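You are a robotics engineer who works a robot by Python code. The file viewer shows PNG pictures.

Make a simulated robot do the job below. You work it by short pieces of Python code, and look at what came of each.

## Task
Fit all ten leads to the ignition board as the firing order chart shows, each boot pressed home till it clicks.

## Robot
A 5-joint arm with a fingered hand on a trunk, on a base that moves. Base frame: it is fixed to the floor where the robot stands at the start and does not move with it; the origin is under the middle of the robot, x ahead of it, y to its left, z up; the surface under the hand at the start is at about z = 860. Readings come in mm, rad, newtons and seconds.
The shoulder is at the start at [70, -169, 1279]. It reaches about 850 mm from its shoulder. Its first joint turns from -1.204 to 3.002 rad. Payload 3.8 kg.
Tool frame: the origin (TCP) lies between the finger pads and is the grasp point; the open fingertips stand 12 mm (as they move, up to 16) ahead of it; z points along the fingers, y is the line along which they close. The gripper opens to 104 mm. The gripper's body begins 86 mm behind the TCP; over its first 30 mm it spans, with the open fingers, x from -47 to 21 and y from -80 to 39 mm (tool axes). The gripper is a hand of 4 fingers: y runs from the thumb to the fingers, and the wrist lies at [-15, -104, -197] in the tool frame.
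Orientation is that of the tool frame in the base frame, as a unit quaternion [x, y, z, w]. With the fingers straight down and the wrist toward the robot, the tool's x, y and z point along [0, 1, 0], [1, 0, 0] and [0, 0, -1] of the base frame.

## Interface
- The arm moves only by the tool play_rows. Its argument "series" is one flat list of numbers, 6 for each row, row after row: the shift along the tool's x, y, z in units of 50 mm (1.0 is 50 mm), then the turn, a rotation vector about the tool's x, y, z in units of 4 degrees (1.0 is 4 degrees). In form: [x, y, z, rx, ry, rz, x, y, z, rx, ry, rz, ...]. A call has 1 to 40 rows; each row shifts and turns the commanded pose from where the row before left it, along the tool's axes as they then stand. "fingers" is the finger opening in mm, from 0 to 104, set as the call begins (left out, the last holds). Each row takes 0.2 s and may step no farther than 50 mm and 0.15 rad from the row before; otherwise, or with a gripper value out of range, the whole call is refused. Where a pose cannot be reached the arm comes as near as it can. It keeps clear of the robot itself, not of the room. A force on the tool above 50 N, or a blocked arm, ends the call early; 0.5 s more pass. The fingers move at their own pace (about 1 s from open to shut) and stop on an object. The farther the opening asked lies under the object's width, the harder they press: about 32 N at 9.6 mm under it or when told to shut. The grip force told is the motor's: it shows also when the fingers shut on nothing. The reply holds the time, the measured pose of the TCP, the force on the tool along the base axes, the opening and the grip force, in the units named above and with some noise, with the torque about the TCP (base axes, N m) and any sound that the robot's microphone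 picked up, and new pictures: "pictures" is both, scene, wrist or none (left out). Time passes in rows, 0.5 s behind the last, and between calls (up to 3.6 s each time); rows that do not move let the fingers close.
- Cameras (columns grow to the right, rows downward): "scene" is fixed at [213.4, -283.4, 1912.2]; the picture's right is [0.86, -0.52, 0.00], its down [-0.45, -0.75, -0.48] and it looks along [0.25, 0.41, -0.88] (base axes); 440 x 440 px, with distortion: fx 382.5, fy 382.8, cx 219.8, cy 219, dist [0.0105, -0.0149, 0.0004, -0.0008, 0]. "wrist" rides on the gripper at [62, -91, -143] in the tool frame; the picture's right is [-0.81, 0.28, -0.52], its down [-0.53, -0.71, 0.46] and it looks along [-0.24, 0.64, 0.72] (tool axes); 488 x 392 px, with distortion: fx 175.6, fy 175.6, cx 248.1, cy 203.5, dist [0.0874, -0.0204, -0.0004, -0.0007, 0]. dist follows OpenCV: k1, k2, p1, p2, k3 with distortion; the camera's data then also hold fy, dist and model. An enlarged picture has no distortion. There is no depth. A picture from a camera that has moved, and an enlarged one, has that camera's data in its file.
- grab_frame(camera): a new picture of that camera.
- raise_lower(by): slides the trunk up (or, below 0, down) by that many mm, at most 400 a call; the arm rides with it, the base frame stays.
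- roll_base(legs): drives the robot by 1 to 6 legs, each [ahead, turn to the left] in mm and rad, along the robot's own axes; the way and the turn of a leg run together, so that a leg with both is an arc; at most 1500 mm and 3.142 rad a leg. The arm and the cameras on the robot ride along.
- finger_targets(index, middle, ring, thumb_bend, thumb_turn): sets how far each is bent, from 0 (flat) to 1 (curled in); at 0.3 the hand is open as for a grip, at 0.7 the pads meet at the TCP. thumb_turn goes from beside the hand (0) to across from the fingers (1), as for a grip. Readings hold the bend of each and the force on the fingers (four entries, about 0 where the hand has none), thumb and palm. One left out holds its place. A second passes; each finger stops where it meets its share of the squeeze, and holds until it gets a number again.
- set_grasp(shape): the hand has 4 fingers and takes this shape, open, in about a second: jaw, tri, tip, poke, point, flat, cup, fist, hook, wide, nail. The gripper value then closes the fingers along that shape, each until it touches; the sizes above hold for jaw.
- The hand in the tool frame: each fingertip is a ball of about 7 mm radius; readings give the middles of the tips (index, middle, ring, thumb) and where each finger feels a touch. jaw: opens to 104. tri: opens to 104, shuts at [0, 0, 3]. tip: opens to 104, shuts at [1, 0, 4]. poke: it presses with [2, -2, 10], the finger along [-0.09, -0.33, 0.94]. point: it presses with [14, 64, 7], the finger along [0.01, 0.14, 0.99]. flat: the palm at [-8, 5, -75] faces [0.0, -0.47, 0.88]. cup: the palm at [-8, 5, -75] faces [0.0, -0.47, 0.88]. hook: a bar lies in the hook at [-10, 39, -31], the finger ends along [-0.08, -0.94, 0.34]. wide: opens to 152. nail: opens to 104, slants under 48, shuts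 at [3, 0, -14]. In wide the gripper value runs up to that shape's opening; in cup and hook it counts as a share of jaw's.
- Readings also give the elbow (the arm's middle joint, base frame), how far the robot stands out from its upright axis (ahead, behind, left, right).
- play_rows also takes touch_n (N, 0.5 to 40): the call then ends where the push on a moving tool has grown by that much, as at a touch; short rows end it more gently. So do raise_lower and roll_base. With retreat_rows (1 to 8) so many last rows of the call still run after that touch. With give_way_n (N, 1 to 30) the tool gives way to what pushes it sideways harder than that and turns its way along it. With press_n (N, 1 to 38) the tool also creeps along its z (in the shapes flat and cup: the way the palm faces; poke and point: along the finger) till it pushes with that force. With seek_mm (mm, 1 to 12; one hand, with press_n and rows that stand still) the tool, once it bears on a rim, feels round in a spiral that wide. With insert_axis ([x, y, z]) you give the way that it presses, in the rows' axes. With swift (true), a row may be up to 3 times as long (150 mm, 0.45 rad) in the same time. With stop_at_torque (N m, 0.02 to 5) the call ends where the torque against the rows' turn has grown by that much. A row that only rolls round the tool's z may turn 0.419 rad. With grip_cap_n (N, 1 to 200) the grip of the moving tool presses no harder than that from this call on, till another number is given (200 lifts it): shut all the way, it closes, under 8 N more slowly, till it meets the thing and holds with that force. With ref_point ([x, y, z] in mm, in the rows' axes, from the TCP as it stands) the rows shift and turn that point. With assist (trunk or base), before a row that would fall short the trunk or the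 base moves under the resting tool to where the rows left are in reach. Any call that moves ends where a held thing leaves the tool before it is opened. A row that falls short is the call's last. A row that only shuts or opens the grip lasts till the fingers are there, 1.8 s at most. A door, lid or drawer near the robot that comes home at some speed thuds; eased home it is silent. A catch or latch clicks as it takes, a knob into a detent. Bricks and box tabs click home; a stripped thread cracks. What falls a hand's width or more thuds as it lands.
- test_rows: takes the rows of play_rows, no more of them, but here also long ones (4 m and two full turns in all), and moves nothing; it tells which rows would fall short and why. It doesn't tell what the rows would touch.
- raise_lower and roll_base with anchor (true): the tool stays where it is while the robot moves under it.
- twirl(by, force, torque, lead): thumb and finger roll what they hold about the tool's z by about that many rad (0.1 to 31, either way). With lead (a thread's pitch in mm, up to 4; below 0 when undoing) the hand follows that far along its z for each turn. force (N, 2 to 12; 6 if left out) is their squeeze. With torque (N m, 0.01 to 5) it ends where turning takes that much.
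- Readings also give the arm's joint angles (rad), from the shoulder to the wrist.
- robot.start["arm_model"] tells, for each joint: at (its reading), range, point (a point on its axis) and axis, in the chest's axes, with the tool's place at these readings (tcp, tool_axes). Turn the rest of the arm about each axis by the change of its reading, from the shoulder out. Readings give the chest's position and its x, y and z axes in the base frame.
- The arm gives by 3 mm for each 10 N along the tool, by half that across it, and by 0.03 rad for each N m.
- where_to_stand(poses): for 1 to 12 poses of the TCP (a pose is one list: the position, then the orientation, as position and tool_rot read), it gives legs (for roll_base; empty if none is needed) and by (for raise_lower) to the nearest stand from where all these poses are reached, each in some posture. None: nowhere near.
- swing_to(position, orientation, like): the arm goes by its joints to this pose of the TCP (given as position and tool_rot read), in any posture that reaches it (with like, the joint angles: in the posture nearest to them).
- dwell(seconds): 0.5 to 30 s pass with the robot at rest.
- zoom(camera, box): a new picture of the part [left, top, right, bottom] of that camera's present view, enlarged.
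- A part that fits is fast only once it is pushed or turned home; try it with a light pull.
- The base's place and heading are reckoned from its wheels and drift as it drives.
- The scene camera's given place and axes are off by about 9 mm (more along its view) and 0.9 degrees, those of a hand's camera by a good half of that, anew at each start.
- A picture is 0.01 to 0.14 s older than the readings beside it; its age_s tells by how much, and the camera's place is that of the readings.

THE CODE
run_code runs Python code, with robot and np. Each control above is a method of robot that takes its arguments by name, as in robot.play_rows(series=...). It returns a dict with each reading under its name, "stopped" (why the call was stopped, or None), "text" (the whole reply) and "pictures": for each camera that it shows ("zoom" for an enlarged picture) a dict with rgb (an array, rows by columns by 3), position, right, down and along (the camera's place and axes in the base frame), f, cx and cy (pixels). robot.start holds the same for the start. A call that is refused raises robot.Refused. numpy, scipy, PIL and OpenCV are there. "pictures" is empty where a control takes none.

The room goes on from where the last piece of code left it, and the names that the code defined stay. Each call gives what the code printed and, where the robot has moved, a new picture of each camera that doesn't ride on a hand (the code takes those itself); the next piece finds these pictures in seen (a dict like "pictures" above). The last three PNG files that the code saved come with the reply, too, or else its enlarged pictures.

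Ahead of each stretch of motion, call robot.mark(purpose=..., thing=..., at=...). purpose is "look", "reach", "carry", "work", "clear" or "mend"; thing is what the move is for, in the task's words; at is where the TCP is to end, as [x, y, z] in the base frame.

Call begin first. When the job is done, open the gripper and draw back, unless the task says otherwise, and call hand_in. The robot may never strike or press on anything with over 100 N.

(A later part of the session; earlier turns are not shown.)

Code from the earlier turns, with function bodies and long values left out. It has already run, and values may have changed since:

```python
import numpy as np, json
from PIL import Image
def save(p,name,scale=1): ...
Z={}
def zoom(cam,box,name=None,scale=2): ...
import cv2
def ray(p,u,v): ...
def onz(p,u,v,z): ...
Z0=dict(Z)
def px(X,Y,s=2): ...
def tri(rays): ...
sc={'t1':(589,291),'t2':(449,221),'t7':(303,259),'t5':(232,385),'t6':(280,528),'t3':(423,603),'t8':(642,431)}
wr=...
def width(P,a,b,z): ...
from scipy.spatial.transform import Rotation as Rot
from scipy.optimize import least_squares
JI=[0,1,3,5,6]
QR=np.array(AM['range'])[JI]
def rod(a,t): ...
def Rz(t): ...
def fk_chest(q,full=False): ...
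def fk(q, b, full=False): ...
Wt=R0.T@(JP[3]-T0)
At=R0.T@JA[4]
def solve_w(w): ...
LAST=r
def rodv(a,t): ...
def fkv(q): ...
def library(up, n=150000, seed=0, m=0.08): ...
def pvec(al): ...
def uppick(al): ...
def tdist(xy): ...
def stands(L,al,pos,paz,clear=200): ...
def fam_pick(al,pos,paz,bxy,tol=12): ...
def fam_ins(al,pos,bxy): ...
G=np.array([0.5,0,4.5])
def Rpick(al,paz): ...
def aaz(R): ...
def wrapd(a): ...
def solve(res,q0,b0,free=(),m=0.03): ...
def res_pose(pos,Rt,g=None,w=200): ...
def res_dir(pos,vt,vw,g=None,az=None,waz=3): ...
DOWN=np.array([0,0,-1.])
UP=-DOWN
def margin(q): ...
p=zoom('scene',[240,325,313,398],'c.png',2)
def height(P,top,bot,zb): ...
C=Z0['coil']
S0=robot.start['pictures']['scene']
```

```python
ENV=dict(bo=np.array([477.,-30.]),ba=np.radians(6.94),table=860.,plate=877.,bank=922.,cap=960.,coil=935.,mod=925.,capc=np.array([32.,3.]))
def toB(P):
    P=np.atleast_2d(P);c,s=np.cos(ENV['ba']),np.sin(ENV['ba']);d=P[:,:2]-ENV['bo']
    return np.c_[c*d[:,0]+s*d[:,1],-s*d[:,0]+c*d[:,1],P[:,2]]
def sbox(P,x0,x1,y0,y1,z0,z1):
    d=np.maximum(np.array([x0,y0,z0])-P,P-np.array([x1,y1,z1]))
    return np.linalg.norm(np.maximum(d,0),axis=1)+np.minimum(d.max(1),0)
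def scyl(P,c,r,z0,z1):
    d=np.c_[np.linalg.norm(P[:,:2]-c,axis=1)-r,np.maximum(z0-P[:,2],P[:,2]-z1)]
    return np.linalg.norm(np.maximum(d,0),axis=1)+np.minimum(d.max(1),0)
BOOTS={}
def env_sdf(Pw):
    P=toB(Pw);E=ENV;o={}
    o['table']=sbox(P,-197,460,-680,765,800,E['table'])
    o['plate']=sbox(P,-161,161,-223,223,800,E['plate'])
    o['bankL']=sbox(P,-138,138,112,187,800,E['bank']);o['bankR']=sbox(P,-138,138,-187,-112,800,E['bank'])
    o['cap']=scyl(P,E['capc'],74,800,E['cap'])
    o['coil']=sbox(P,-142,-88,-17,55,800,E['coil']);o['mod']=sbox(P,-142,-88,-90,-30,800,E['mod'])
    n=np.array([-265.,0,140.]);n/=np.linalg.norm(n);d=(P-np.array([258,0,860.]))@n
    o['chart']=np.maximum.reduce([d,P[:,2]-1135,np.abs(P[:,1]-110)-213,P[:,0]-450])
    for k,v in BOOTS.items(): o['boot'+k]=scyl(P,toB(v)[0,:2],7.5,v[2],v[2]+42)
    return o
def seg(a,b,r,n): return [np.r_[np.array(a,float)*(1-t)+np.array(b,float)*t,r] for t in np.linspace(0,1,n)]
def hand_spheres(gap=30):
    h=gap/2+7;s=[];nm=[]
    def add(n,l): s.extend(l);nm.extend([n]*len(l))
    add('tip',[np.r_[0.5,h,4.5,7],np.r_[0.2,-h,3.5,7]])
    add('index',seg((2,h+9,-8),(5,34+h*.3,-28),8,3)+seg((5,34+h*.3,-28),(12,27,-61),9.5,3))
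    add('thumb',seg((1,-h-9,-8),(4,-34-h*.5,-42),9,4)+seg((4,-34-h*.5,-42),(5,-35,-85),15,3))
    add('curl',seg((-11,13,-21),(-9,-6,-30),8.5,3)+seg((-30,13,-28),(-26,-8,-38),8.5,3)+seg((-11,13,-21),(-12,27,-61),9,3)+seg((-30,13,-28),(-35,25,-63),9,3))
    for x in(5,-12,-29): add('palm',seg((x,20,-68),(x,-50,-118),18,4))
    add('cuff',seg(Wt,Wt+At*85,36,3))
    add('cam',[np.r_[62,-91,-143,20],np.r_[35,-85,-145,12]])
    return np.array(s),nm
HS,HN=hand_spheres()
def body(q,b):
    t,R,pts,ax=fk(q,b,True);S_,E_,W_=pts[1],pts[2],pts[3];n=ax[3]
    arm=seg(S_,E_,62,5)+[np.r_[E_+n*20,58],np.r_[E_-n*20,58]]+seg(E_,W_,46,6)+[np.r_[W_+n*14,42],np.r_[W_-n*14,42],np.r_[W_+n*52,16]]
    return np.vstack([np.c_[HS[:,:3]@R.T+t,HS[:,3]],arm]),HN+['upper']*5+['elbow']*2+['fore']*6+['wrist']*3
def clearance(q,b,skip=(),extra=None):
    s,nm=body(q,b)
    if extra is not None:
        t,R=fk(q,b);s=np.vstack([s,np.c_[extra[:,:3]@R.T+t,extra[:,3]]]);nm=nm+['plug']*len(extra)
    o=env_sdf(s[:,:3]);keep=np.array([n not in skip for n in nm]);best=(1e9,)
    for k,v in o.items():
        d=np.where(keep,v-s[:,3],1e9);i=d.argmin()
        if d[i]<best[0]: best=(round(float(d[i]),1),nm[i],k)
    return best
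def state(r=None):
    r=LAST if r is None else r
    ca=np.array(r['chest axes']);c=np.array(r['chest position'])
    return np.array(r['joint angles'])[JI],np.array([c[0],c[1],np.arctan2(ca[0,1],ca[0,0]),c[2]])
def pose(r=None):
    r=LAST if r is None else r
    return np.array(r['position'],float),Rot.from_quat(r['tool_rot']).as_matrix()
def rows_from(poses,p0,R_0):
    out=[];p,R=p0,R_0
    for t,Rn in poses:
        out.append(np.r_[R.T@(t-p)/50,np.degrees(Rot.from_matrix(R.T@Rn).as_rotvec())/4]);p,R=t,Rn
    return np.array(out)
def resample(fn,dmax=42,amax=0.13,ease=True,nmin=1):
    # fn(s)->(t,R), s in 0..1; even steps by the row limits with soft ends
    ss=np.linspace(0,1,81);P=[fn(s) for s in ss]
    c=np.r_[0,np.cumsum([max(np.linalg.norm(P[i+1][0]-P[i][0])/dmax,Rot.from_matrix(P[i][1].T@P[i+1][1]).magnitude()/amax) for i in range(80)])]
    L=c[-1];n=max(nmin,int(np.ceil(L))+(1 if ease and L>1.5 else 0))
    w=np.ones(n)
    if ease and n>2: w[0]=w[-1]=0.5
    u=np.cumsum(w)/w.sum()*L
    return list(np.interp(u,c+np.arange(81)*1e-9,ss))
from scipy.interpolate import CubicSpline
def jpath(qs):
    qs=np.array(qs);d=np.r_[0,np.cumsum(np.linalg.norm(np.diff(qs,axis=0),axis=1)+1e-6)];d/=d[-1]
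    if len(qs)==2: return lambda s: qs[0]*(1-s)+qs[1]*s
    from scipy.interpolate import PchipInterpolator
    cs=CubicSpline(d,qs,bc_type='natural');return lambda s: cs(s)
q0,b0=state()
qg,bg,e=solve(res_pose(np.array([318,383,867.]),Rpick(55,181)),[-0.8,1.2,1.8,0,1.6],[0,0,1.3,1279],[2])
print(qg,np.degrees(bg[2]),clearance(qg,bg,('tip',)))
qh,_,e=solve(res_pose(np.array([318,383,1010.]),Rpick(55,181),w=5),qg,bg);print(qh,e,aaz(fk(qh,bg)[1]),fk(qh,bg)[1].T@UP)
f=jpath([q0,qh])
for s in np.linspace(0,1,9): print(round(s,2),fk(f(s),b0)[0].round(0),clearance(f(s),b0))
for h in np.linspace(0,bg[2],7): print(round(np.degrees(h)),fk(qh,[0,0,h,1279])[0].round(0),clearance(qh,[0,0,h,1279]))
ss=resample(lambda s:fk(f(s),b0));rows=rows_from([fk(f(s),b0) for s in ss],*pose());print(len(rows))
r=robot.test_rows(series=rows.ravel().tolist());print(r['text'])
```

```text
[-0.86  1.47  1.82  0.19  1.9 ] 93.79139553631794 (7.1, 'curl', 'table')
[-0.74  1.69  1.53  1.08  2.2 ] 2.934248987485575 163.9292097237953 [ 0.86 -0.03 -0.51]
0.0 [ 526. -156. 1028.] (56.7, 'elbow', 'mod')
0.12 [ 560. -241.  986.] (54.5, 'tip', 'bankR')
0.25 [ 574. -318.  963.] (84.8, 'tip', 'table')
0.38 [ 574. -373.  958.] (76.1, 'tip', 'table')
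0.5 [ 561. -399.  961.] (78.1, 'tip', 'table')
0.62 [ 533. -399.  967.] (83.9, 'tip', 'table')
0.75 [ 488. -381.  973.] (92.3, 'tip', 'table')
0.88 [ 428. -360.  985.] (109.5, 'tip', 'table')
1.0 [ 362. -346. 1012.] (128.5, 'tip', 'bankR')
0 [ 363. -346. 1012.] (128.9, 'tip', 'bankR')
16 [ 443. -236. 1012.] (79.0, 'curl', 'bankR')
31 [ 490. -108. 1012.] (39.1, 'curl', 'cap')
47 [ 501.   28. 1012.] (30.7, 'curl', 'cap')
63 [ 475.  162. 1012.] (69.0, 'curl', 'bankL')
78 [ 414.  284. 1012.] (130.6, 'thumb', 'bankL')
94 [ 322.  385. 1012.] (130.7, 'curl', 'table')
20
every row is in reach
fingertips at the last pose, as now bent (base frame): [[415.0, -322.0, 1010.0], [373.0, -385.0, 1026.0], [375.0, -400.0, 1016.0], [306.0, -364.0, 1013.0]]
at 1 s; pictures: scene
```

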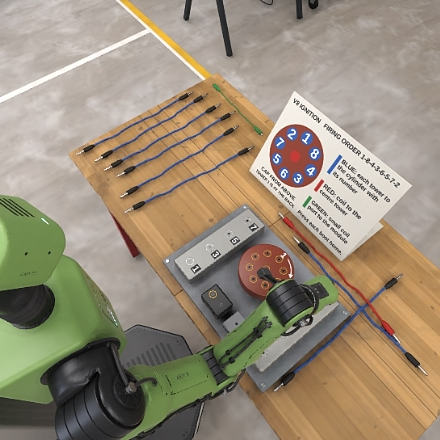

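```python
LOG=[];VIEWS=[]
def brief(r):
    q,b=state(r);s='t%.0f pos%s q%s base(%.1f %.1f %.2fdeg z%.1f) F%s gap%.1f ff%.1f'%(r['time_s'],np.round(r['position'],1),q,b[0],b[1],np.degrees(b[2]),b[3],r['wrist_force'],r['finger_gap'],r['finger_force'])
    known=('time_s','position','tool_rot','wrist_force','moment','finger_gap','finger_force','shape','bend','finger forces','fingertips','joint angles','elbow','trunk travel','robot x, y','stands out','chest')
    ex=[l for l in r['text'].split('\n') if not l.startswith(known)]
    print(s,'| STOP:',r['stopped'],ex if ex else '')
def did(r,quiet=False):
    global LAST
    LAST=r;LOG.append({k:v for k,v in r.items() if k!='pictures'})
    if not quiet: brief(r)
    return r
def ik_pos(pos,qn,b,g=None,wq=30):
    g=G if g is None else g
    def f(q):
        t,R=fk(q,b);return np.r_[t+R@g-pos,wq*(q-qn)*0.05]
    return least_squares(f,np.clip(qn,QR[:,0]+.031,QR[:,1]-.031),bounds=(QR[:,0]+.03,QR[:,1]-.03),max_nfev=30).x
def gp(q,b): t,R=fk(q,b);return t+R@G
def hybrid(qa,qb,b,via=None,n=13,qvia=None):
    # joints blend from qa to qb while the pinch point follows a smooth curve through the via points
    P=[gp(qa,b)]+([] if via is None else [np.array(v,float) for v in via])+[gp(qb,b)]
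    d=np.r_[0,np.cumsum(np.linalg.norm(np.diff(P,axis=0),axis=1)+1e-6)];d/=d[-1]
    from scipy.interpolate import PchipInterpolator
    c=PchipInterpolator(d,np.array(P))
    jn=jpath([qa]+([] if qvia is None else list(qvia))+[qb])
    S=np.linspace(0,1,n);Q=[qa]+[ik_pos(c(s),jn(s),b) for s in S[1:-1]]+[qb]
    return CubicSpline(S,np.array(Q))
def check(f,b,skip=(),extra=None,n=21):
    c=[(clearance(f(s),b,skip,extra),round(s,2)) for s in np.linspace(0,1,n)]
    return min(c),round(min(margin(f(s)) for s in np.linspace(0,1,n)),2)
qh=ik_pos(np.array([318,383,1020.]),qg,bg);print(qh,aaz(fk(qh,bg)[1]))
f=hybrid(q0,qh,b0);print(check(f,b0))
print([clearance(qh,[0,0,h,1279]) for h in np.linspace(0,bg[2],9)])
ss=resample(lambda s:fk(f(s),b0));PO=[fk(f(s),b0) for s in ss];rows=rows_from(PO,*pose());print(len(rows))
r=robot.test_rows(series=rows.ravel().tolist());print(r['text'][:200])
def snap(tag):
    p=robot.grab_frame(camera='wrist')['pictures']['wrist'];return p
if 'every row' in r['text']:
    robot.mark(purpose='reach',thing='first blue lead, near boot',at=[318,383,867])
    k=len(rows)//2
    r=did(robot.play_rows(series=rows[:k].ravel().tolist(),fingers=36,pictures='wrist'))
    print('want',PO[k-1][0],f(ss[k-1]),Rot.from_matrix(pose()[1].T@PO[k-1][1]).as_rotvec()*57.3,r['fingertips'])
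    save(r['pictures']['wrist'],'a.png',2);Z0['w1']=r['pictures']['wrist']
```

```text
[-0.69  1.64  1.52  1.14  2.  ] 163.67464251174175
(((56.7, 'elbow', 'mod'), np.float64(0.0)), np.float64(0.03))
[(137.4, 'tip', 'bankR'), (98.0, 'tip', 'bankR'), (80.4, 'tip', 'cap'), (46.8, 'curl', 'cap'), (46.8, 'curl', 'cap'), (69.6, 'thumb', 'cap'), (98.0, 'thumb', 'bankL'), (140.6, 'wrist', 'bankL'), (146.8, 'curl', 'table')]
26
every row is in reach
fingertips at the last pose, as now bent (base frame): [[412.0, -318.0, 1032.0], [373.0, -384.0, 1038.0], [378.0, -399.0, 1029.0], [309.0, -369.0, 1011.0]]
t4 pos[ 453.8 -232.4 1026.8] q[-0.44  1.2   2.39 -0.43  0.85] base(-0.6 0.4 0.00deg z1279.0) F[-0.2, -0.6, -0.5] gap36.8 ff0.1 | STOP: None ["joints allow a turn about the tool's z of: [0.349, -0.349]"]
want [ 453.83 -234.31 1026.41] [-0.44  1.2   2.38 -0.44  0.85] [ 0.29 -0.08  0.08] [[-0.1, 25.6, 3.5], [-9.6, -3.7, -47.5], [-24.8, -7.3, -55.3], [0.4, -25.2, 2.5]]
at 4 s; pictures: scene, a.png
```

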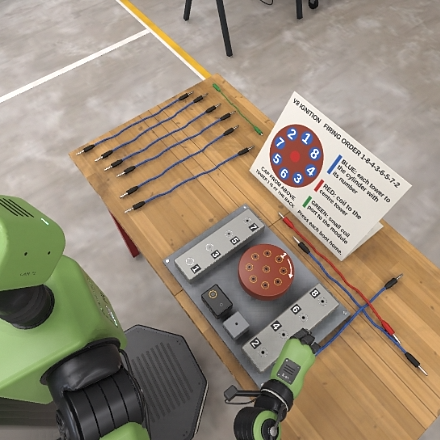

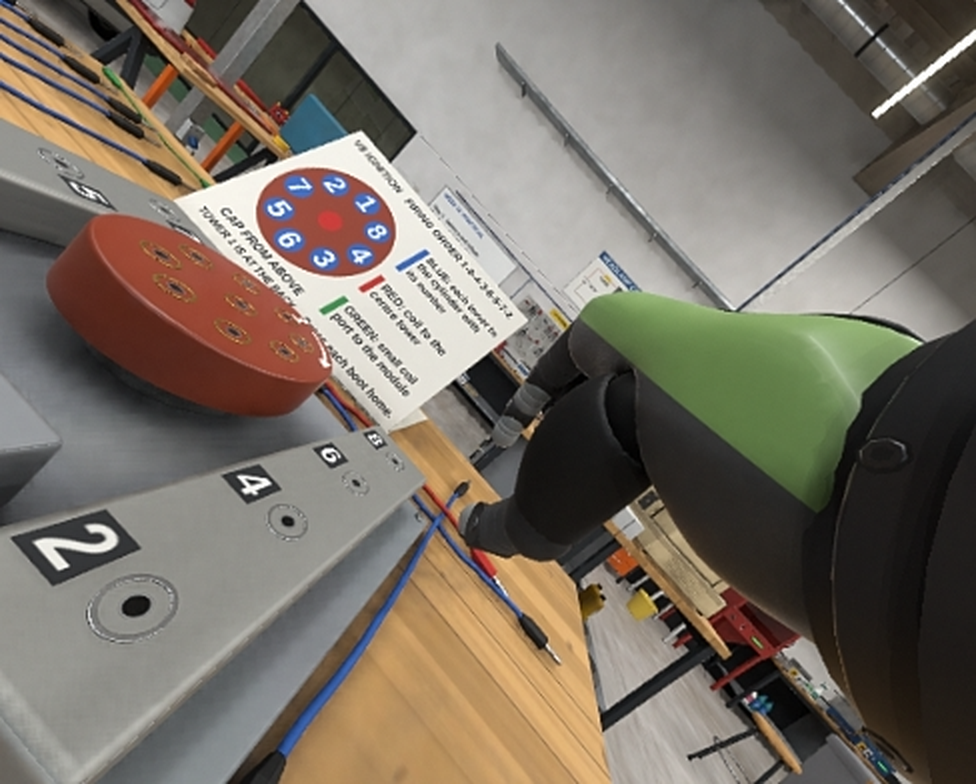

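```python
from scipy import ndimage as ndi
CAL=dict(scene=np.zeros(6),wrist=np.zeros(6),stand={0:np.zeros(3)});STAND=0
def nomR(p):
    R=np.c_[p['right'],p['down'],p['along']];U,_,Vt=np.linalg.svd(R);return U@Vt
def standT(sid,cal=None):
    # odometry frame -> room frame
    s=(cal or CAL)['stand'][sid];return Rz(s[2]),np.array([s[0],s[1],0])
def campose(p,cal=None):
    cal=cal or CAL;c=cal[p['cam']];R=p['Rn'];o=np.array(p['position'],float)+R@c[:3];R=R@Rot.from_rotvec(c[3:]).as_matrix()
    if p['cam']=='wrist':
        B,t=standT(p['stand'],cal);o=B@o+t;R=B@R
    return o,R
def tag(p,cam,stand=None):
    p['cam']=cam;p['stand']=STAND if stand is None else stand;p['Rn']=nomR(p);return p
def Kd(p): return np.array([[p['f'],0,p['cx']],[0,p.get('fy',p['f']),p['cy']],[0,0,1.]])
def proj(p,X):
    o,R=campose(p);c=(np.atleast_2d(X)-o)@R;x=c[:,0]/c[:,2];y=c[:,1]/c[:,2]
    if p.get('dist') is not None:
        k1,k2,p1,p2,k3=p['dist'];r2=x*x+y*y;m=1+k1*r2+k2*r2*r2
        x,y=x*m+2*p1*x*y+p2*(r2+2*x*x),y*m+p1*(r2+2*y*y)+2*p2*x*y
    return np.c_[p['f']*x+p['cx'],p.get('fy',p['f'])*y+p['cy']]
def norm_xy(p,u,v):
    if p.get('dist') is not None: return cv2.undistortPoints(np.array([[[u,v]]],float),Kd(p),np.array(p['dist'],float))[0,0]
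    return np.array([(u-p['cx'])/p['f'],(v-p['cy'])/p['f']])
def ray(p,u,v):
    o,R=campose(p);d=R@np.r_[norm_xy(p,u,v),1];return o,d/np.linalg.norm(d)
for k,p in Z0.items(): tag(p,'scene' if p['position'][2]>1900 else 'wrist',0)
tag(S0,'scene');Z0['w0']=tag(robot.start['pictures']['wrist'],'wrist',0)
def grab(cam): return tag(robot.grab_frame(camera=cam)['pictures'][cam],cam)
def zoom(cam,box,name=None,scale=2):
    p=tag(robot.zoom(camera=cam,box=[float(v) for v in box])['pictures']['zoom'],cam)
    if name: save(p,name,scale);Z[name]=p
    return p
def zoom_at(base,X,half=None,name=None,scale=2):
    cam=base['cam'];u,v=proj(base,X)[0];H,W=base['rgb'].shape[:2]
    hw=W/12 if half is None else half;hh=hw*H/W
    u=np.clip(u,hw,W-hw);v=np.clip(v,hh,H-hh)
    return zoom(cam,[u-hw,v-hh,u+hw,v+hh],name,scale)
def rectify(p,X,half,res=0.2,ex=(1,0,0),ey=(0,1,0)):
    g=np.arange(-half,half+1e-6,res);A,B=np.meshgrid(g,g)
    P=np.array(X,float)+A.reshape(-1,1)*np.array(ex)+B.reshape(-1,1)*np.array(ey)
    uv=proj(p,P).astype(np.float32).reshape(len(g),len(g),2)
    return cv2.remap(p['rgb'].astype(np.uint8),uv[...,0],uv[...,1],cv2.INTER_CUBIC),g
def ringfit(p,X,search=10,kind='ring',scale_tol=0.12):
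    half=search+14;res=0.2;im,g=rectify(p,X,half,res);I=ndi.gaussian_filter(im.astype(float),(1.2,1.2,0))
    gy=np.stack([np.gradient(I[...,c],axis=0) for c in range(3)],-1);gx=np.stack([np.gradient(I[...,c],axis=1) for c in range(3)],-1)
    J=[(gx*gx).sum(-1),(gx*gy).sum(-1),(gy*gy).sum(-1)]
    th=np.linspace(0,2*np.pi,48,endpoint=False);c,s=np.cos(th),np.sin(th)
    radii=np.array(RADII[kind])
    def score(cx,cy,k):
        cx=np.atleast_1d(cx)[:,None,None];cy=np.atleast_1d(cy)[:,None,None]
        x=(cx+k*radii[None,:,None]*c+half)/res;y=(cy+k*radii[None,:,None]*s+half)/res
        v=[ndi.map_coordinates(j,[y,x],order=1) for j in J]
        return (np.maximum(v[0]*c*c+2*v[1]*c*s+v[2]*s*s,0)**0.25).mean((1,2))
    gg=np.arange(-search,search+.01,0.4);A,B=np.meshgrid(gg,gg);best=(-1,)
    for k in np.arange(1-scale_tol,1+scale_tol+.001,0.04):
        sc_=score(A.ravel(),B.ravel(),k);i=sc_.argmax()
        if sc_[i]>best[0]: best=(sc_[i],A.ravel()[i],B.ravel()[i],k)
    from scipy.optimize import minimize
    r=minimize(lambda x:-score(x[0],x[1],1+x[2]/10)[0],[best[1],best[2],(best[3]-1)*10],method='Nelder-Mead',options=dict(xatol=.01,fatol=1e-4,initial_simplex=np.array([best[1],best[2],(best[3]-1)*10])+np.r_[np.zeros((1,3)),0.2*np.eye(3)]))
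    cx,cy,k=r.x[0],r.x[1],1+r.x[2]/10
    vis=im.copy()
    for rr in radii:
        for t in th[::4]: cv2.circle(vis,(int((cx+k*rr*np.cos(t)+half)/res),int((cy+k*rr*np.sin(t)+half)/res)),1,(0,255,0),-1)
    return np.array(X)+[cx,cy,0],k,-r.fun,vis
def fromB(X,Y,z): return np.r_[ENV['bo']+Rz(ENV['ba'])[:2,:2]@[X,Y],z]
SOCK={}
for i,n in enumerate('1357'): SOCK['c'+n]=fromB(-105+70*i,155,915)
for i,n in enumerate('2468'): SOCK['c'+n]=fromB(-105+70*i,-155,915)
for i,n in enumerate('18436572'): SOCK['t'+n]=np.array([512.3,-21.2,950])+Rz(ENV['ba']-i*np.pi/4)@[45.2,0,0]
SOCK['tc']=np.array([512.3,-21.2,950]);SOCK['coil']=np.array([359,-7.1,930]);SOCK['gc']=np.array([363.2,-42.4,930]);SOCK['gm']=np.array([372.5,-103,920])
im,g=rectify(Z0['cap'],onz(Z0['cap'],*px(449,221),950),14,0.1);n=len(g)//2
print(im[n,n::4].astype(int).sum(1))
im,g=rectify(Z0['coil'],onz(Z0['coil'],*px(797,657),930),14,0.1);print(im[n,n::4].astype(int).sum(1))
im,g=rectify(Z0['bankfar'],onz(Z0['bankfar'],*px(287,466),915),14,0.1);print(im[n,n::4].astype(int).sum(1))
zoom('scene',[190,270,320,400],'a.png',2);zoom('wrist',[0,90,200,250],'b.png',2)
```

```text
[123 126 124 123 123 123 129 127  78 134 486 467 222 238 261 256 258 252 248 250 163 272 544 382 406 424 237 191 254 257 257 257 254 251 253 251]
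[237 234 236 235 234 237 243 190 303 516 359 197 221 237 232 231 229 228 229 226 229 230 232 231 232 233 229 230 229 228 228 229 232 230 226 224]
[243 241 240 243 241 244 248 245 174 252 521 581 501 499 510 503 503 502 505 504 502 506 523 447 538 710 683 704 581 410 487 511 504 504 504 502]
at 4 s; pictures: a.png, b.png
```

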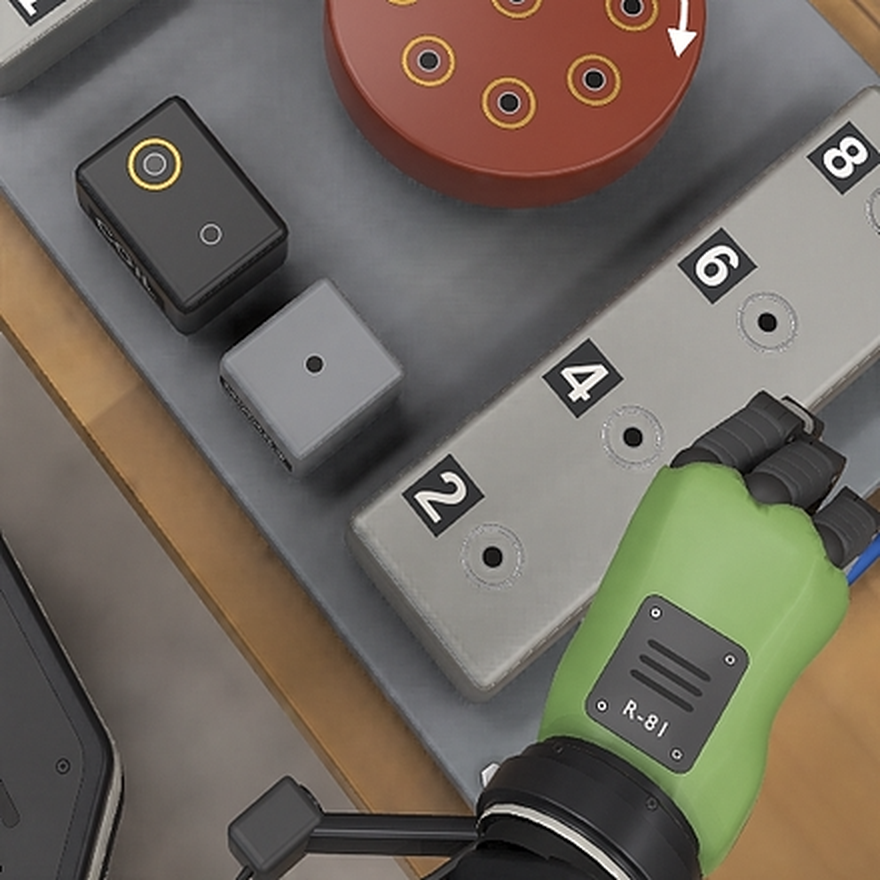

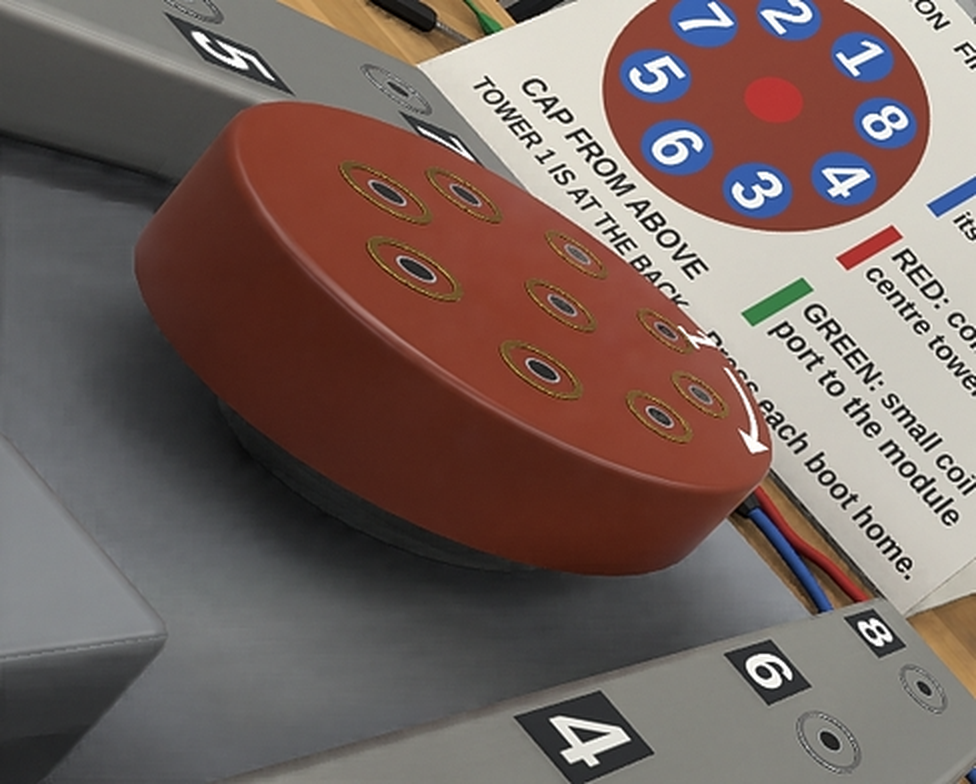

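```python
RADII={'cap':[3.6,8.5,10.2],'bank':[3.6,9.6,11.4],'small':[3.2,4.0]}
def kind(n): return 'small' if n[0]=='g' else 'cap' if n[0]=='t' or n=='coil' else 'bank'
def grp(n): return 'cap' if n[0]=='t' else 'coil' if n in('coil','gc') else 'mod' if n=='gm' else 'bank'
OBS=[]
def addobs(p,name,u,v,sig):
    OBS.append(dict(p={k:x for k,x in p.items() if k!='rgb'},name=name,xy=norm_xy(p,u,v),sig=sig))
def viewkey(p): return (p['cam'],p['stand'])+tuple(np.round(p['position'],0))
def bundle(verbose=True):
    names=list(SOCK);grps=['cap','bank','coil','mod'];sids=[s for s in CAL['stand'] if s!=0]
    x0=np.r_[CAL['scene'][:3],CAL['scene'][3:]*500,CAL['wrist'][:3],CAL['wrist'][3:]*500,np.array([SOCK[n][:2] for n in names]).ravel(),[np.mean([SOCK[n][2] for n in names if grp(n)==g]) for g in grps],np.array([CAL['stand'][s]*[1,1,500] for s in sids]).ravel()]
    def un(x):
        cal=dict(scene=np.r_[x[:3],x[3:6]/500],wrist=np.r_[x[6:9],x[9:12]/500],stand={0:np.zeros(3)});k=12+2*len(names)
        so={n:np.r_[x[12+2*i:14+2*i],x[k+grps.index(grp(n))]] for i,n in enumerate(names)}
        for i,s in enumerate(sids): cal['stand'][s]=x[k+4+3*i:k+7+3*i]/[1,1,500]
        return cal,so
    def f(x,raw=False):
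        cal,so=un(x);r=[];cache={};rw=[]
        for o in OBS:
            k=id(o['p']) if 0 else viewkey(o['p'])
            if k not in cache: cache[k]=campose(o['p'],cal)
            O,R=cache[k];c=(so[o['name']]-O)@R;e=(c[:2]/c[2]-o['xy'])*c[2];r.append(e/o['sig']);rw.append(e)
        if raw: return np.array(rw)
        pri=np.r_[cal['scene'][:3]/8,cal['scene'][3:]/0.012,cal['wrist'][:3]/4,cal['wrist'][3:]/0.007,(so['coil'][2]-so['c1'][2]-8)/8,(so['gm'][2]-so['c1'][2]+3)/8,(x[12:]-x0[12:])/200]
        return np.r_[np.concatenate(r),pri]
    r=least_squares(f,x0,loss='soft_l1',f_scale=2)
    cal,so=un(r.x);CAL.update(cal);SOCK.update(so);e=f(r.x,True)
    if verbose:
        print('scene',cal['scene'][:3],np.degrees(cal['scene'][3:]),'wrist',cal['wrist'][:3],np.degrees(cal['wrist'][3:]),'z',[round(so[n][2],1) for n in('tc','c1','coil','gm')])
        ks=[viewkey(o['p']) for o in OBS]
        for k in dict.fromkeys(ks):
            m=np.array([kk==k for kk in ks]);print('  ',k[:2],np.array(k[2:]),m.sum(),'rms %.2f max %.2f'%(np.sqrt((e[m]**2).sum(1).mean()),np.linalg.norm(e[m],axis=1).max()))
    return e
for k,v in sc.items(): addobs(Z0['cap'],k,*px(*v),0.5)
for k,v in wr.items(): addobs(Z0['wcap'],k,*px(*v),0.5)
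for k,v in zip(['c8','c6','c4'],[(476,203),(423,390),(349,655)]): addobs(Z0['wbank'],k,*px(*v),0.5)
for k,v in dict(t3=(541,369),t6=(415,268),t5=(385,193),t7=(463,195),t2=(575,254),t1=(665,331),t8=(700,393),t4=(659,416),tc=(561,304),c7=(396,89),c6=(828,740),c8=(924,689)).items(): addobs(Z['b.png'],k,*px(*v),0.5)
for k,v in dict(c2=(135,606),c4=(287,521)).items(): addobs(tag(Z0['w1'],'wrist'),k,*px(*v),0.7)
for k,v in dict(c2=(492,556),c4=(632,437),c6=(767,322),coil=(154,163),gc=(210,234),gm=(314,364),t4=(594,79)).items(): addobs(Z['a.png'],k,*px(*v),0.6)
for k,v in dict(c3=(57,629),c5=(287,466),c7=(509,309)).items(): addobs(Z0['bankfar'],k,*px(*v),0.5)
addobs(Z0['coil'],'c1',*px(420,137),0.5)
e=bundle()
def observe(cam,names,search=4,show=None,sig=None,base=None,commit=True):
    base=base or grab(cam);tiles=[];out={}
    H,W=base['rgb'].shape[:2]
    for n in names:
        o,R=campose(base);c=(SOCK[n]-o)@R;u,v=proj(base,SOCK[n])[0]
        if c[2]<30 or not(8<u<W-8 and 8<v<H-8): continue
        half=max(W/12,1.15*base['f']*(search+14)/c[2]*(1.25 if cam=='wrist' else 1))
        p=zoom_at(base,SOCK[n],min(half,W/2))
        X,k,s,vis=ringfit(p,SOCK[n],search,kind(n),0.04)
        out[n]=(X,k,s,p);vis=cv2.resize(vis,(120,120),interpolation=cv2.INTER_AREA);cv2.putText(vis,n,(2,12),0,0.45,(255,255,0),1);tiles.append(vis)
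        if commit: addobs(p,n,*proj(p,X)[0],sig or (0.25 if cam=='scene' else 0.3))
    if show and tiles:
        while len(tiles)%7 and len(tiles)>7: tiles.append(np.zeros_like(tiles[0]))
        Image.fromarray(np.vstack([np.hstack(tiles[i:i+7]) for i in range(0,len(tiles),7)])).save(show)
    return out
OBS_MAN=list(OBS);OBS.clear()
o1=observe('scene',list(SOCK),5,'a.png')
o2=observe('wrist',['t1','t2','t3','t4','t5','t6','t7','t8','tc','c2','c4','c6','c8','c5','c7'],4,'b.png')
for P,ns in((Z0['wcap'],list(wr)),(Z0['wbank'],['c4','c6','c8'])):
    for n in ns:
        X,k,s,vis=ringfit(P,SOCK[n],3,kind(n),0.04);addobs(P,n,*proj(P,X)[0],0.3)
e=bundle()
print({n:round(v[1],3) for n,v in o1.items()})
```

```text
scene [-4.94 -0.39 -1.81] [ 0.29 -0.3  -0.09] wrist [0.86 2.86 5.92] [ 0.26 -0.26  0.07] z [np.float64(945.6), np.float64(920.2), np.float64(928.2), np.float64(917.2)]
   ('scene', 0) [ 213. -283. 1912.] 18 rms 0.10 max 0.22
   ('wrist', 0) [ 436.  -93. 1173.] 12 rms 0.23 max 0.48
   ('wrist', 0) [ 278. -232. 1074.] 14 rms 0.30 max 0.59
scene [-5.8   0.85  2.12] [ 0.24 -0.26 -0.45] wrist [1.65 4.05 7.4 ] [ 0.52 -0.5  -0.09] z [np.float64(945.3), np.float64(920.4), np.float64(928.4), np.float64(917.4)]
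   ('scene', 0) [ 213. -283. 1912.] 20 rms 0.05 max 0.08
   ('wrist', 0) [ 278. -232. 1074.] 15 rms 0.11 max 0.24
   ('wrist', 0) [ 436.  -93. 1173.] 12 rms 0.12 max 0.19
{'c1': np.float64(0.993), 'c3': np.float64(0.994), 'c5': np.float64(0.996), 'c7': np.float64(0.994), 'c2': np.float64(0.997), 'c4': np.float64(1.017), 'c6': np.float64(1.031), 'c8': np.float64(1.029), 't1': np.float64(1.01), 't8': np.float64(1.011), 't4': np.float64(1.013), 't3': np.float64(1.013), 't6': np.float64(1.01), 't5': np.float64(1.011), 't7': np.float64(1.01), 't2': np.float64(1.014), 'tc': np.float64(1.008), 'coil': np.float64(1.004), 'gc': np.float64(0.989), 'gm': np.float64(1.007)}
at 4 s; pictures: a.png, b.png
```

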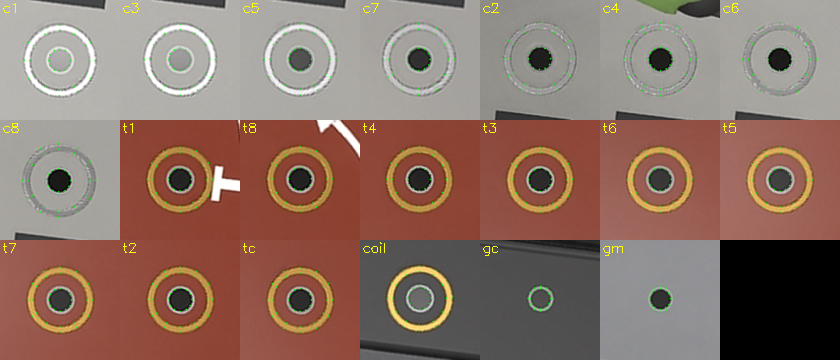

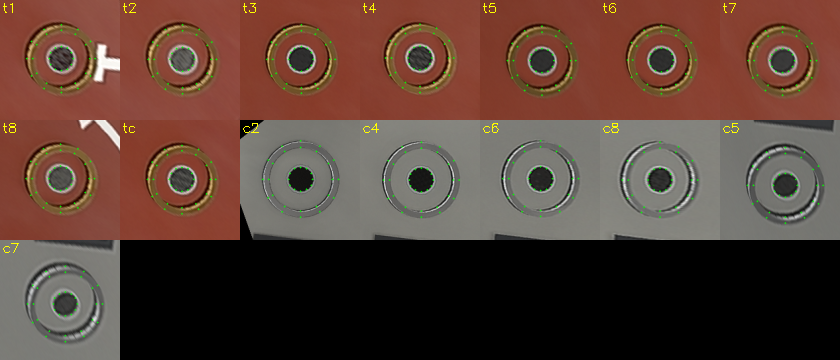

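```python
k=len(rows)//2
r=did(robot.play_rows(series=rows[k:].ravel().tolist(),pictures='wrist'))
print('want',PO[-1][0],f(ss[-1]),Rot.from_matrix(pose()[1].T@PO[-1][1]).as_rotvec()*57.3,r['fingertips'])
w=tag(r['pictures']['wrist'],'wrist');save(w,'a.png',2)
uv=proj(w,np.array(list(SOCK.values())));print({n:tuple((2*v).round(0)) for n,v in zip(SOCK,uv)})
p=zoom('wrist',[205,195,286,275],'b.png',2)
t,R=pose();print(2*proj(p,np.array(r['fingertips'])@R.T+t))
```

```text
t7 pos[ 362.4 -346.3 1022.4] q[-0.69  1.64  1.52  1.13  2.  ] base(-0.3 0.3 0.00deg z1279.0) F[-0.5, 0.3, 0.3] gap36.8 ff0.1 | STOP: None ["joints allow a turn about the tool's z of: [0.0, 0.0]"]
want [ 362.22 -345.98 1022.11] [-0.69  1.64  1.52  1.14  2.  ] [ 0.05 -0.01  0.01] [[-0.1, 25.6, 3.5], [-9.6, -3.7, -47.5], [-24.8, -7.3, -55.3], [0.4, -25.2, 2.5]]
{'c1': (np.float64(317.0), np.float64(433.0)), 'c3': (np.float64(355.0), np.float64(407.0)), 'c5': (np.float64(388.0), np.float64(385.0)), 'c7': (np.float64(417.0), np.float64(365.0)), 'c2': (np.float64(444.0), np.float64(481.0)), 'c4': (np.float64(488.0), np.float64(437.0)), 'c6': (np.float64(523.0), np.float64(402.0)), 'c8': (np.float64(552.0), np.float64(372.0)), 't1': (np.float64(459.0), np.float64(360.0)), 't8': (np.float64(467.0), np.float64(365.0)), 't4': (np.float64(459.0), np.float64(377.0)), 't3': (np.float64(437.0), np.float64(389.0)), 't6': (np.float64(416.0), np.float64(393.0)), 't5': (np.float64(410.0), np.float64(386.0)), 't7': (np.float64(420.0), np.float64(374.0)), 't2': (np.float64(440.0), np.float64(364.0)), 'tc': (np.float64(438.0), np.float64(376.0)), 'coil': (np.float64(344.0), np.float64(446.0)), 'gc': (np.float64(357.0), np.float64(451.0)), 'gm': (np.float64(389.0), np.float64(467.0))}
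[[ 583.01  226.68]
 [ 938.53  313.04]
 [1156.66  415.05]
 [ 439.24  651.96]]
at 7 s; pictures: scene, a.png, b.png
```

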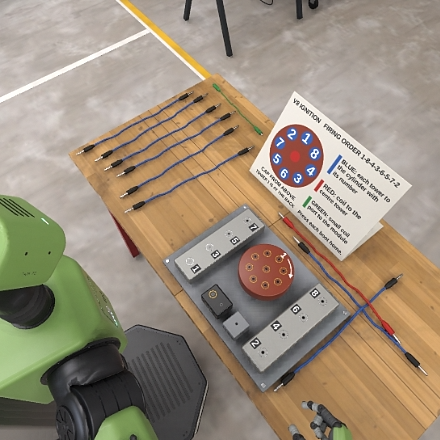

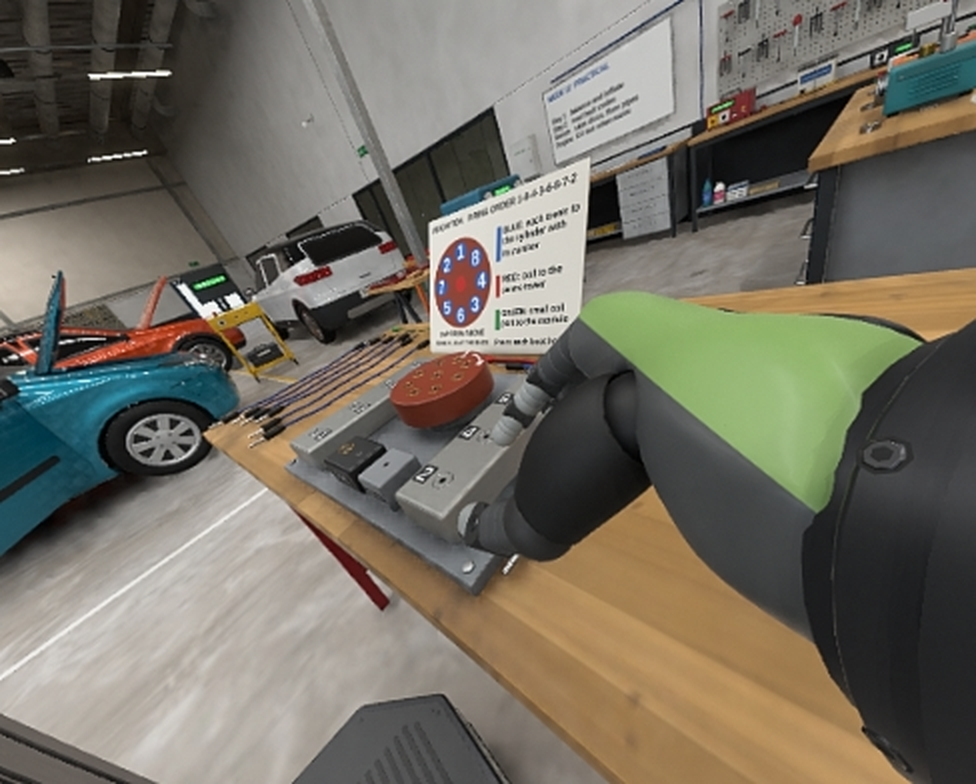

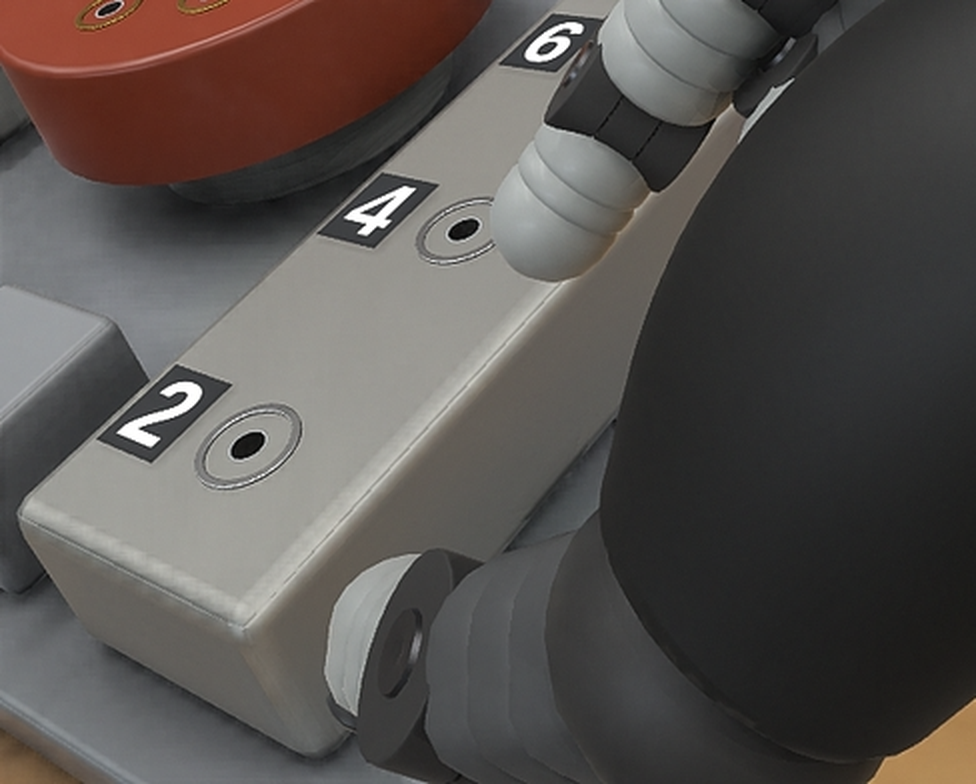

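```python
TIPOBS=[]
p=Z['b.png'];t,R=pose()
im=p['rgb'].astype(float).mean(2)
# circle through the outline of the index tip
pts=np.array([px(*v) for v in[(495,215),(500,244),(517,267),(545,280),(575,279),(600,264),(502,188)]])
cf=least_squares(lambda c:np.linalg.norm(pts-c[:2],axis=1)-c[2],[278,109,30]).x;print(cf*2)
Xn=(np.array(LAST['fingertips'][0])@R.T+t-p['position'])@p['Rn'];print(Xn,'radius mm',cf[2]/p['f']*(Xn[2]-7))
TIPOBS.append((Xn,norm_xy(p,cf[0],cf[1]),0.4))
o3=observe('wrist',['t1','t2','t3','t4','t5','t6','t7','t8','tc','c2','c4','c1','c3','coil','gc','gm'],6,'a.png')
import inspect
def bundle(verbose=True,last=8):
    names=list(SOCK);grps=['cap','bank','coil','mod'];sids=[s for s in CAL['stand'] if s!=0 and any(o['p']['stand']==s and o['p']['cam']=='wrist' for o in OBS)]
    x0=np.r_[CAL['scene'][:3],CAL['scene'][3:]*500,CAL['wrist'][:3],CAL['wrist'][3:]*500,np.array([SOCK[n][:2] for n in names]).ravel(),[np.mean([SOCK[n][2] for n in names if grp(n)==g]) for g in grps],np.array([CAL['stand'][s]*[1,1,500] for s in sids]).ravel()]
    ks=[viewkey(o['p']) for o in OBS];uk=list(dict.fromkeys(ks));vi=np.array([uk.index(k) for k in ks]);vp=[OBS[ks.index(k)]['p'] for k in uk]
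    ni=np.array([names.index(o['name']) for o in OBS]);XY=np.array([o['xy'] for o in OBS]);SG=np.array([o['sig'] for o in OBS])[:,None];gi=np.array([grps.index(grp(n)) for n in names])
    def un(x):
        cal=dict(scene=np.r_[x[:3],x[3:6]/500],wrist=np.r_[x[6:9],x[9:12]/500],stand=dict(CAL['stand']));k=12+2*len(names)
        so=np.c_[x[12:k].reshape(-1,2),x[k+gi]]
        for i,s in enumerate(sids): cal['stand'][s]=x[k+4+3*i:k+7+3*i]/[1,1,500]
        return cal,so
    def f(x,raw=False):
        cal,so=un(x);cp=[campose(p,cal) for p in vp];O=np.array([c[0] for c in cp])[vi];R=np.array([c[1] for c in cp])[vi]
        c=np.einsum('ni,nij->nj',so[ni]-O,R);e=c[:,:2]-XY*c[:,2:]
        Rw=Rot.from_rotvec(cal['wrist'][3:]).as_matrix();et=[]
        for Xn,xy,sg in TIPOBS:
            c=(Xn-cal['wrist'][:3])@Rw;et+=list((c[:2]-xy*c[2])/sg)
        if raw: return e,et
        z=dict(zip(names,so[:,2]))
        pri=np.r_[cal['scene'][:3]/8,cal['scene'][3:]/0.012,cal['wrist'][:3]/4,cal['wrist'][3:]/0.007,(z['coil']-z['c1']-8)/8,(z['gm']-z['c1']+3)/8,(x[12:]-x0[12:])/200]
        return np.r_[(e/SG).ravel(),et,pri]
    r=least_squares(f,x0,loss='soft_l1',f_scale=2)
    cal,so=un(r.x);CAL.update(cal);SOCK.update(dict(zip(names,so)));e,et=f(r.x,True)
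    if verbose:
        print('scene',cal['scene'][:3],np.degrees(cal['scene'][3:]),'wrist',cal['wrist'][:3],np.degrees(cal['wrist'][3:]),'z',[float(round(SOCK[n][2],1)) for n in('tc','c1','coil','gm')],'tip',np.round(et,1))
        for i,k in list(enumerate(uk))[-last:]:
            m=vi==i;print('  ',k[:2],np.array(k[2:]),m.sum(),'rms %.2f max %.2f'%(np.sqrt((e[m]**2).sum(1).mean()),np.linalg.norm(e[m],axis=1).max()))
    return e
e=bundle()
for n in SOCK: print(n,SOCK[n],end='; ')
```

```text
[556.68 218.06  62.71]
[  7.64  17.83 196.7 ] radius mm 6.841613037612569
scene [-4.44  3.31  0.38] [ 0.3  -0.28 -0.5 ] wrist [4.48 4.89 6.85] [ 0.54 -0.54 -0.09] z [947.0, 922.0, 923.0, 921.3] tip [0.3 0.3]
   ('scene', 0) [ 213. -283. 1912.] 20 rms 0.79 max 3.44
   ('wrist', 0) [ 278. -232. 1074.] 15 rms 0.11 max 0.20
   ('wrist', 0) [ 436.  -93. 1173.] 12 rms 0.11 max 0.23
   ('wrist', 0) [ 296. -468. 1138.] 16 rms 0.85 max 2.86
c1 [346.98 114.82 922.  ]; c3 [415.78 123.97 922.  ]; c5 [484.76 133.12 922.  ]; c7 [553.74 142.14 922.  ]; c2 [ 386.57 -190.13  922.  ]; c4 [ 455.68 -181.27  922.  ]; c6 [ 524.76 -172.19  922.  ]; c8 [ 593.81 -163.15  922.  ]; t1 [554.85 -12.96 946.99]; t8 [545.74 -46.76 946.99]; t4 [515.41 -64.18 946.99]; t3 [481.62 -55.14 946.99]; t6 [464.15 -24.86 946.99]; t5 [473.25   8.91 946.99]; t7 [503.51  26.37 946.99]; t2 [537.39  17.4  946.99]; tc [509.51 -18.83 946.99]; coil [353.79   0.88 923.  ]; gc [359.19 -35.02 923.  ]; gm [370.86 -99.07 921.33];
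at 7 s; pictures: a.png
```

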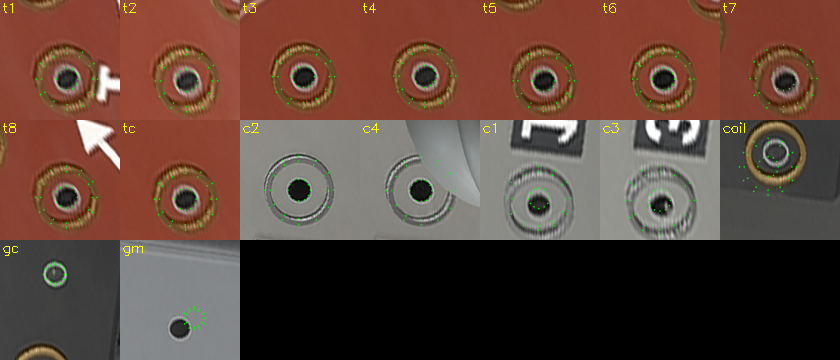

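```python
kv=viewkey(OBS[-1]['p'])
OBS[:]=[o for o in OBS if not(viewkey(o['p'])==kv and o['name'] in('coil','gm','c3','c1'))]
e=bundle(False)
SOCK['gm']=onz(o1['gm'][3],*proj(o1['gm'][3],SOCK['gm'])[0],914)
o3=observe('wrist',['coil','gm'],9,'a.png')
e=bundle()
print(np.linalg.norm(SOCK['c1']-SOCK['c7'])/3,np.linalg.norm(SOCK['c1']-SOCK['c2'])/2,np.linalg.norm(SOCK['t1']-SOCK['t6'])/2)
# plug model: origin at the boot's front face, axis toward the pin tip
PLUG={'big':dict(pin=30.,rp=2.85,rb=7.3,st=28.,L=40.,re=4.6,h=7.),'green':dict(pin=10.,rp=2.1,rb=6.0,st=28.,L=40.,re=3.0,h=5.8)}
def outline(p,F,d,m,o=None):
    # silhouette samples (point, outward normal, part) for camera p
    o=campose(p)[0] if o is None else o
    v=F-o;n=np.cross(d,v);n/=np.linalg.norm(n);w=np.cross(n,d);P=[];N=[];K=[]
    for sg in(1,-1):
        for s in np.linspace(4,m['pin']-m['rp']-.5,8): P.append(F+d*s+sg*n*m['rp']);N.append(sg*n);K.append(0)
        for s in np.linspace(-3,-m['st']+3,10): P.append(F+d*s+sg*n*m['rb']);N.append(sg*n);K.append(1)
        for u in np.linspace(.25,.8,4):
            P.append(F-d*(m['st']+u*(m['L']-m['st']))+sg*n*(m['rb']+u*(m['re']-m['rb'])));N.append(sg*n-d*0.22);K.append(2)
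    c=F+d*(m['pin']-m['rp']);vv=(c-o)/np.linalg.norm(c-o);e=d-vv*(d@vv);e/=np.linalg.norm(e)
    for a in np.linspace(-1,1,7): u=e*np.cos(a)+n*np.sin(a);P.append(c+u*m['rp']);N.append(u);K.append(3)
    far=np.sign(w@v)*w*(1 if d@v>0 else -1)   # side of the front rim that is on the outline
    for a in(-1.1,-.85,.85,1.1):
        u=-far*np.cos(a)+n*np.sin(a) if 0 else far*np.cos(a)*(1 if (far@e)>0 else -1)+n*np.sin(a)
        P.append(F+u*m['rb']);N.append(e*np.cos(a)+n*np.sin(a)*abs(d@vv)+e*.2);K.append(4)
    return np.array(P),np.array(N),np.array(K)
def draw_plug(p,F,d,m,scale=2,name=None,extra=()):
    im=np.array(Image.fromarray(p['rgb'].astype(np.uint8)).resize((p['rgb'].shape[1]*scale,p['rgb'].shape[0]*scale),Image.LANCZOS))
    P,N,K=outline(p,F,d,m)
    for u,v in (proj(p,P)+.5)*scale-.5: cv2.circle(im,(int(round(u)),int(round(v))),scale,(0,255,0),-1)
    for X in extra:
        u,v=(proj(p,X)[0]+.5)*scale-.5;cv2.drawMarker(im,(int(round(u)),int(round(v))),(255,0,255),cv2.MARKER_CROSS,7*scale,1)
    if name: Image.fromarray(im).save(name)
    return im
def edge_maps(p,sig):
    I=ndi.gaussian_filter(np.log(p['rgb'].astype(float)+25),(sig,sig,0))
    return np.gradient(I,axis=1)*sig,np.gradient(I,axis=0)*sig
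def edge_score(p,maps,F,d,m,mask=None):
    P,N,K=outline(p,F,d,m);uv=proj(p,np.vstack([P,P+N*0.5]));a=uv[:len(P)];nn=uv[len(P):]-a
    # make the normal square to the outline in the picture
    ax=np.diff(proj(p,np.array([F,F+d])),axis=0)[0];ax/=np.linalg.norm(ax);side=K<2
    nn[side]-=np.outer(nn[side]@ax,ax);nn/=np.linalg.norm(nn,axis=1)[:,None]+1e-9
    g=np.stack([ndi.map_coordinates(maps[0][...,c],[a[:,1],a[:,0]],order=1)*nn[:,0]+ndi.map_coordinates(maps[1][...,c],[a[:,1],a[:,0]],order=1)*nn[:,1] for c in range(3)],1)
    s=np.sqrt(np.linalg.norm(g,axis=1)+1e-3);w=np.array([.7,1,1,1.,1.5])[K]
    if mask is not None: w=w*mask(P,K)
    return (s*w).sum()/w.sum()
from scipy.optimize import minimize
def dirv(az,el=0): az,el=np.radians(az),np.radians(el);return np.array([np.cos(az)*np.cos(el),np.sin(az)*np.cos(el),np.sin(el)])
def fit_lying(p,F,az,m,rng=4,arng=6,el=0,mask=None):
    o,R=campose(p);mmpx=p['f']/((F-o)@R[:,2]);d0=dirv(az);n0=np.cross(UP,d0)
    un=lambda x:(F+d0*x[0]+n0*x[1],dirv(az+x[2]*2,el))
    maps=edge_maps(p,max(1.0*mmpx,1));g=np.arange(-rng,rng+.1,1.33)
    c=[(edge_score(p,maps,*un((a,b,t)),m,mask),a,b,t) for a in g for b in g for t in np.arange(-arng,arng+.1,3)/2]
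    x=np.array(max(c)[1:])
    for sg in(0.7,0.3):
        maps=edge_maps(p,max(sg*mmpx,0.9))
        r=minimize(lambda x:-edge_score(p,maps,*un(x),m,mask),x,method='Nelder-Mead',options=dict(xatol=.02,fatol=1e-5,initial_simplex=x+np.r_[np.zeros((1,3)),sg*np.eye(3)]));x=r.x
    return un(x)[0],az+x[2]*2,-r.fun
S1=grab('scene')
F=onz(Z0['plugz'],*px(405,392),867);p=zoom_at(S1,F,20)
F,az,s=fit_lying(p,F,181,PLUG['big']);print(F,az,s);draw_plug(p,F,dirv(az),PLUG['big'],2,'b.png');L1=(F,az)
```

```text
scene [-3.7   0.26 -2.54] [ 0.18 -0.34 -0.4 ] wrist [4.72 4.72 6.3 ] [ 0.5  -0.58 -0.07] z [946.9, 921.9, 922.3, 919.6] tip [0.1 0.3]
   ('scene', 0) [ 213. -283. 1912.] 20 rms 0.14 max 0.57
   ('wrist', 0) [ 278. -232. 1074.] 15 rms 0.12 max 0.27
   ('wrist', 0) [ 436.  -93. 1173.] 12 rms 0.14 max 0.23
   ('wrist', 0) [ 296. -468. 1138.] 14 rms 0.23 max 0.74
69.72954967964955 154.3364255844807 45.82627222336111
[286.68 389.66 867.  ] 182.15131791356012 0.4402417030944186
at 7 s; pictures: a.png, b.png
```

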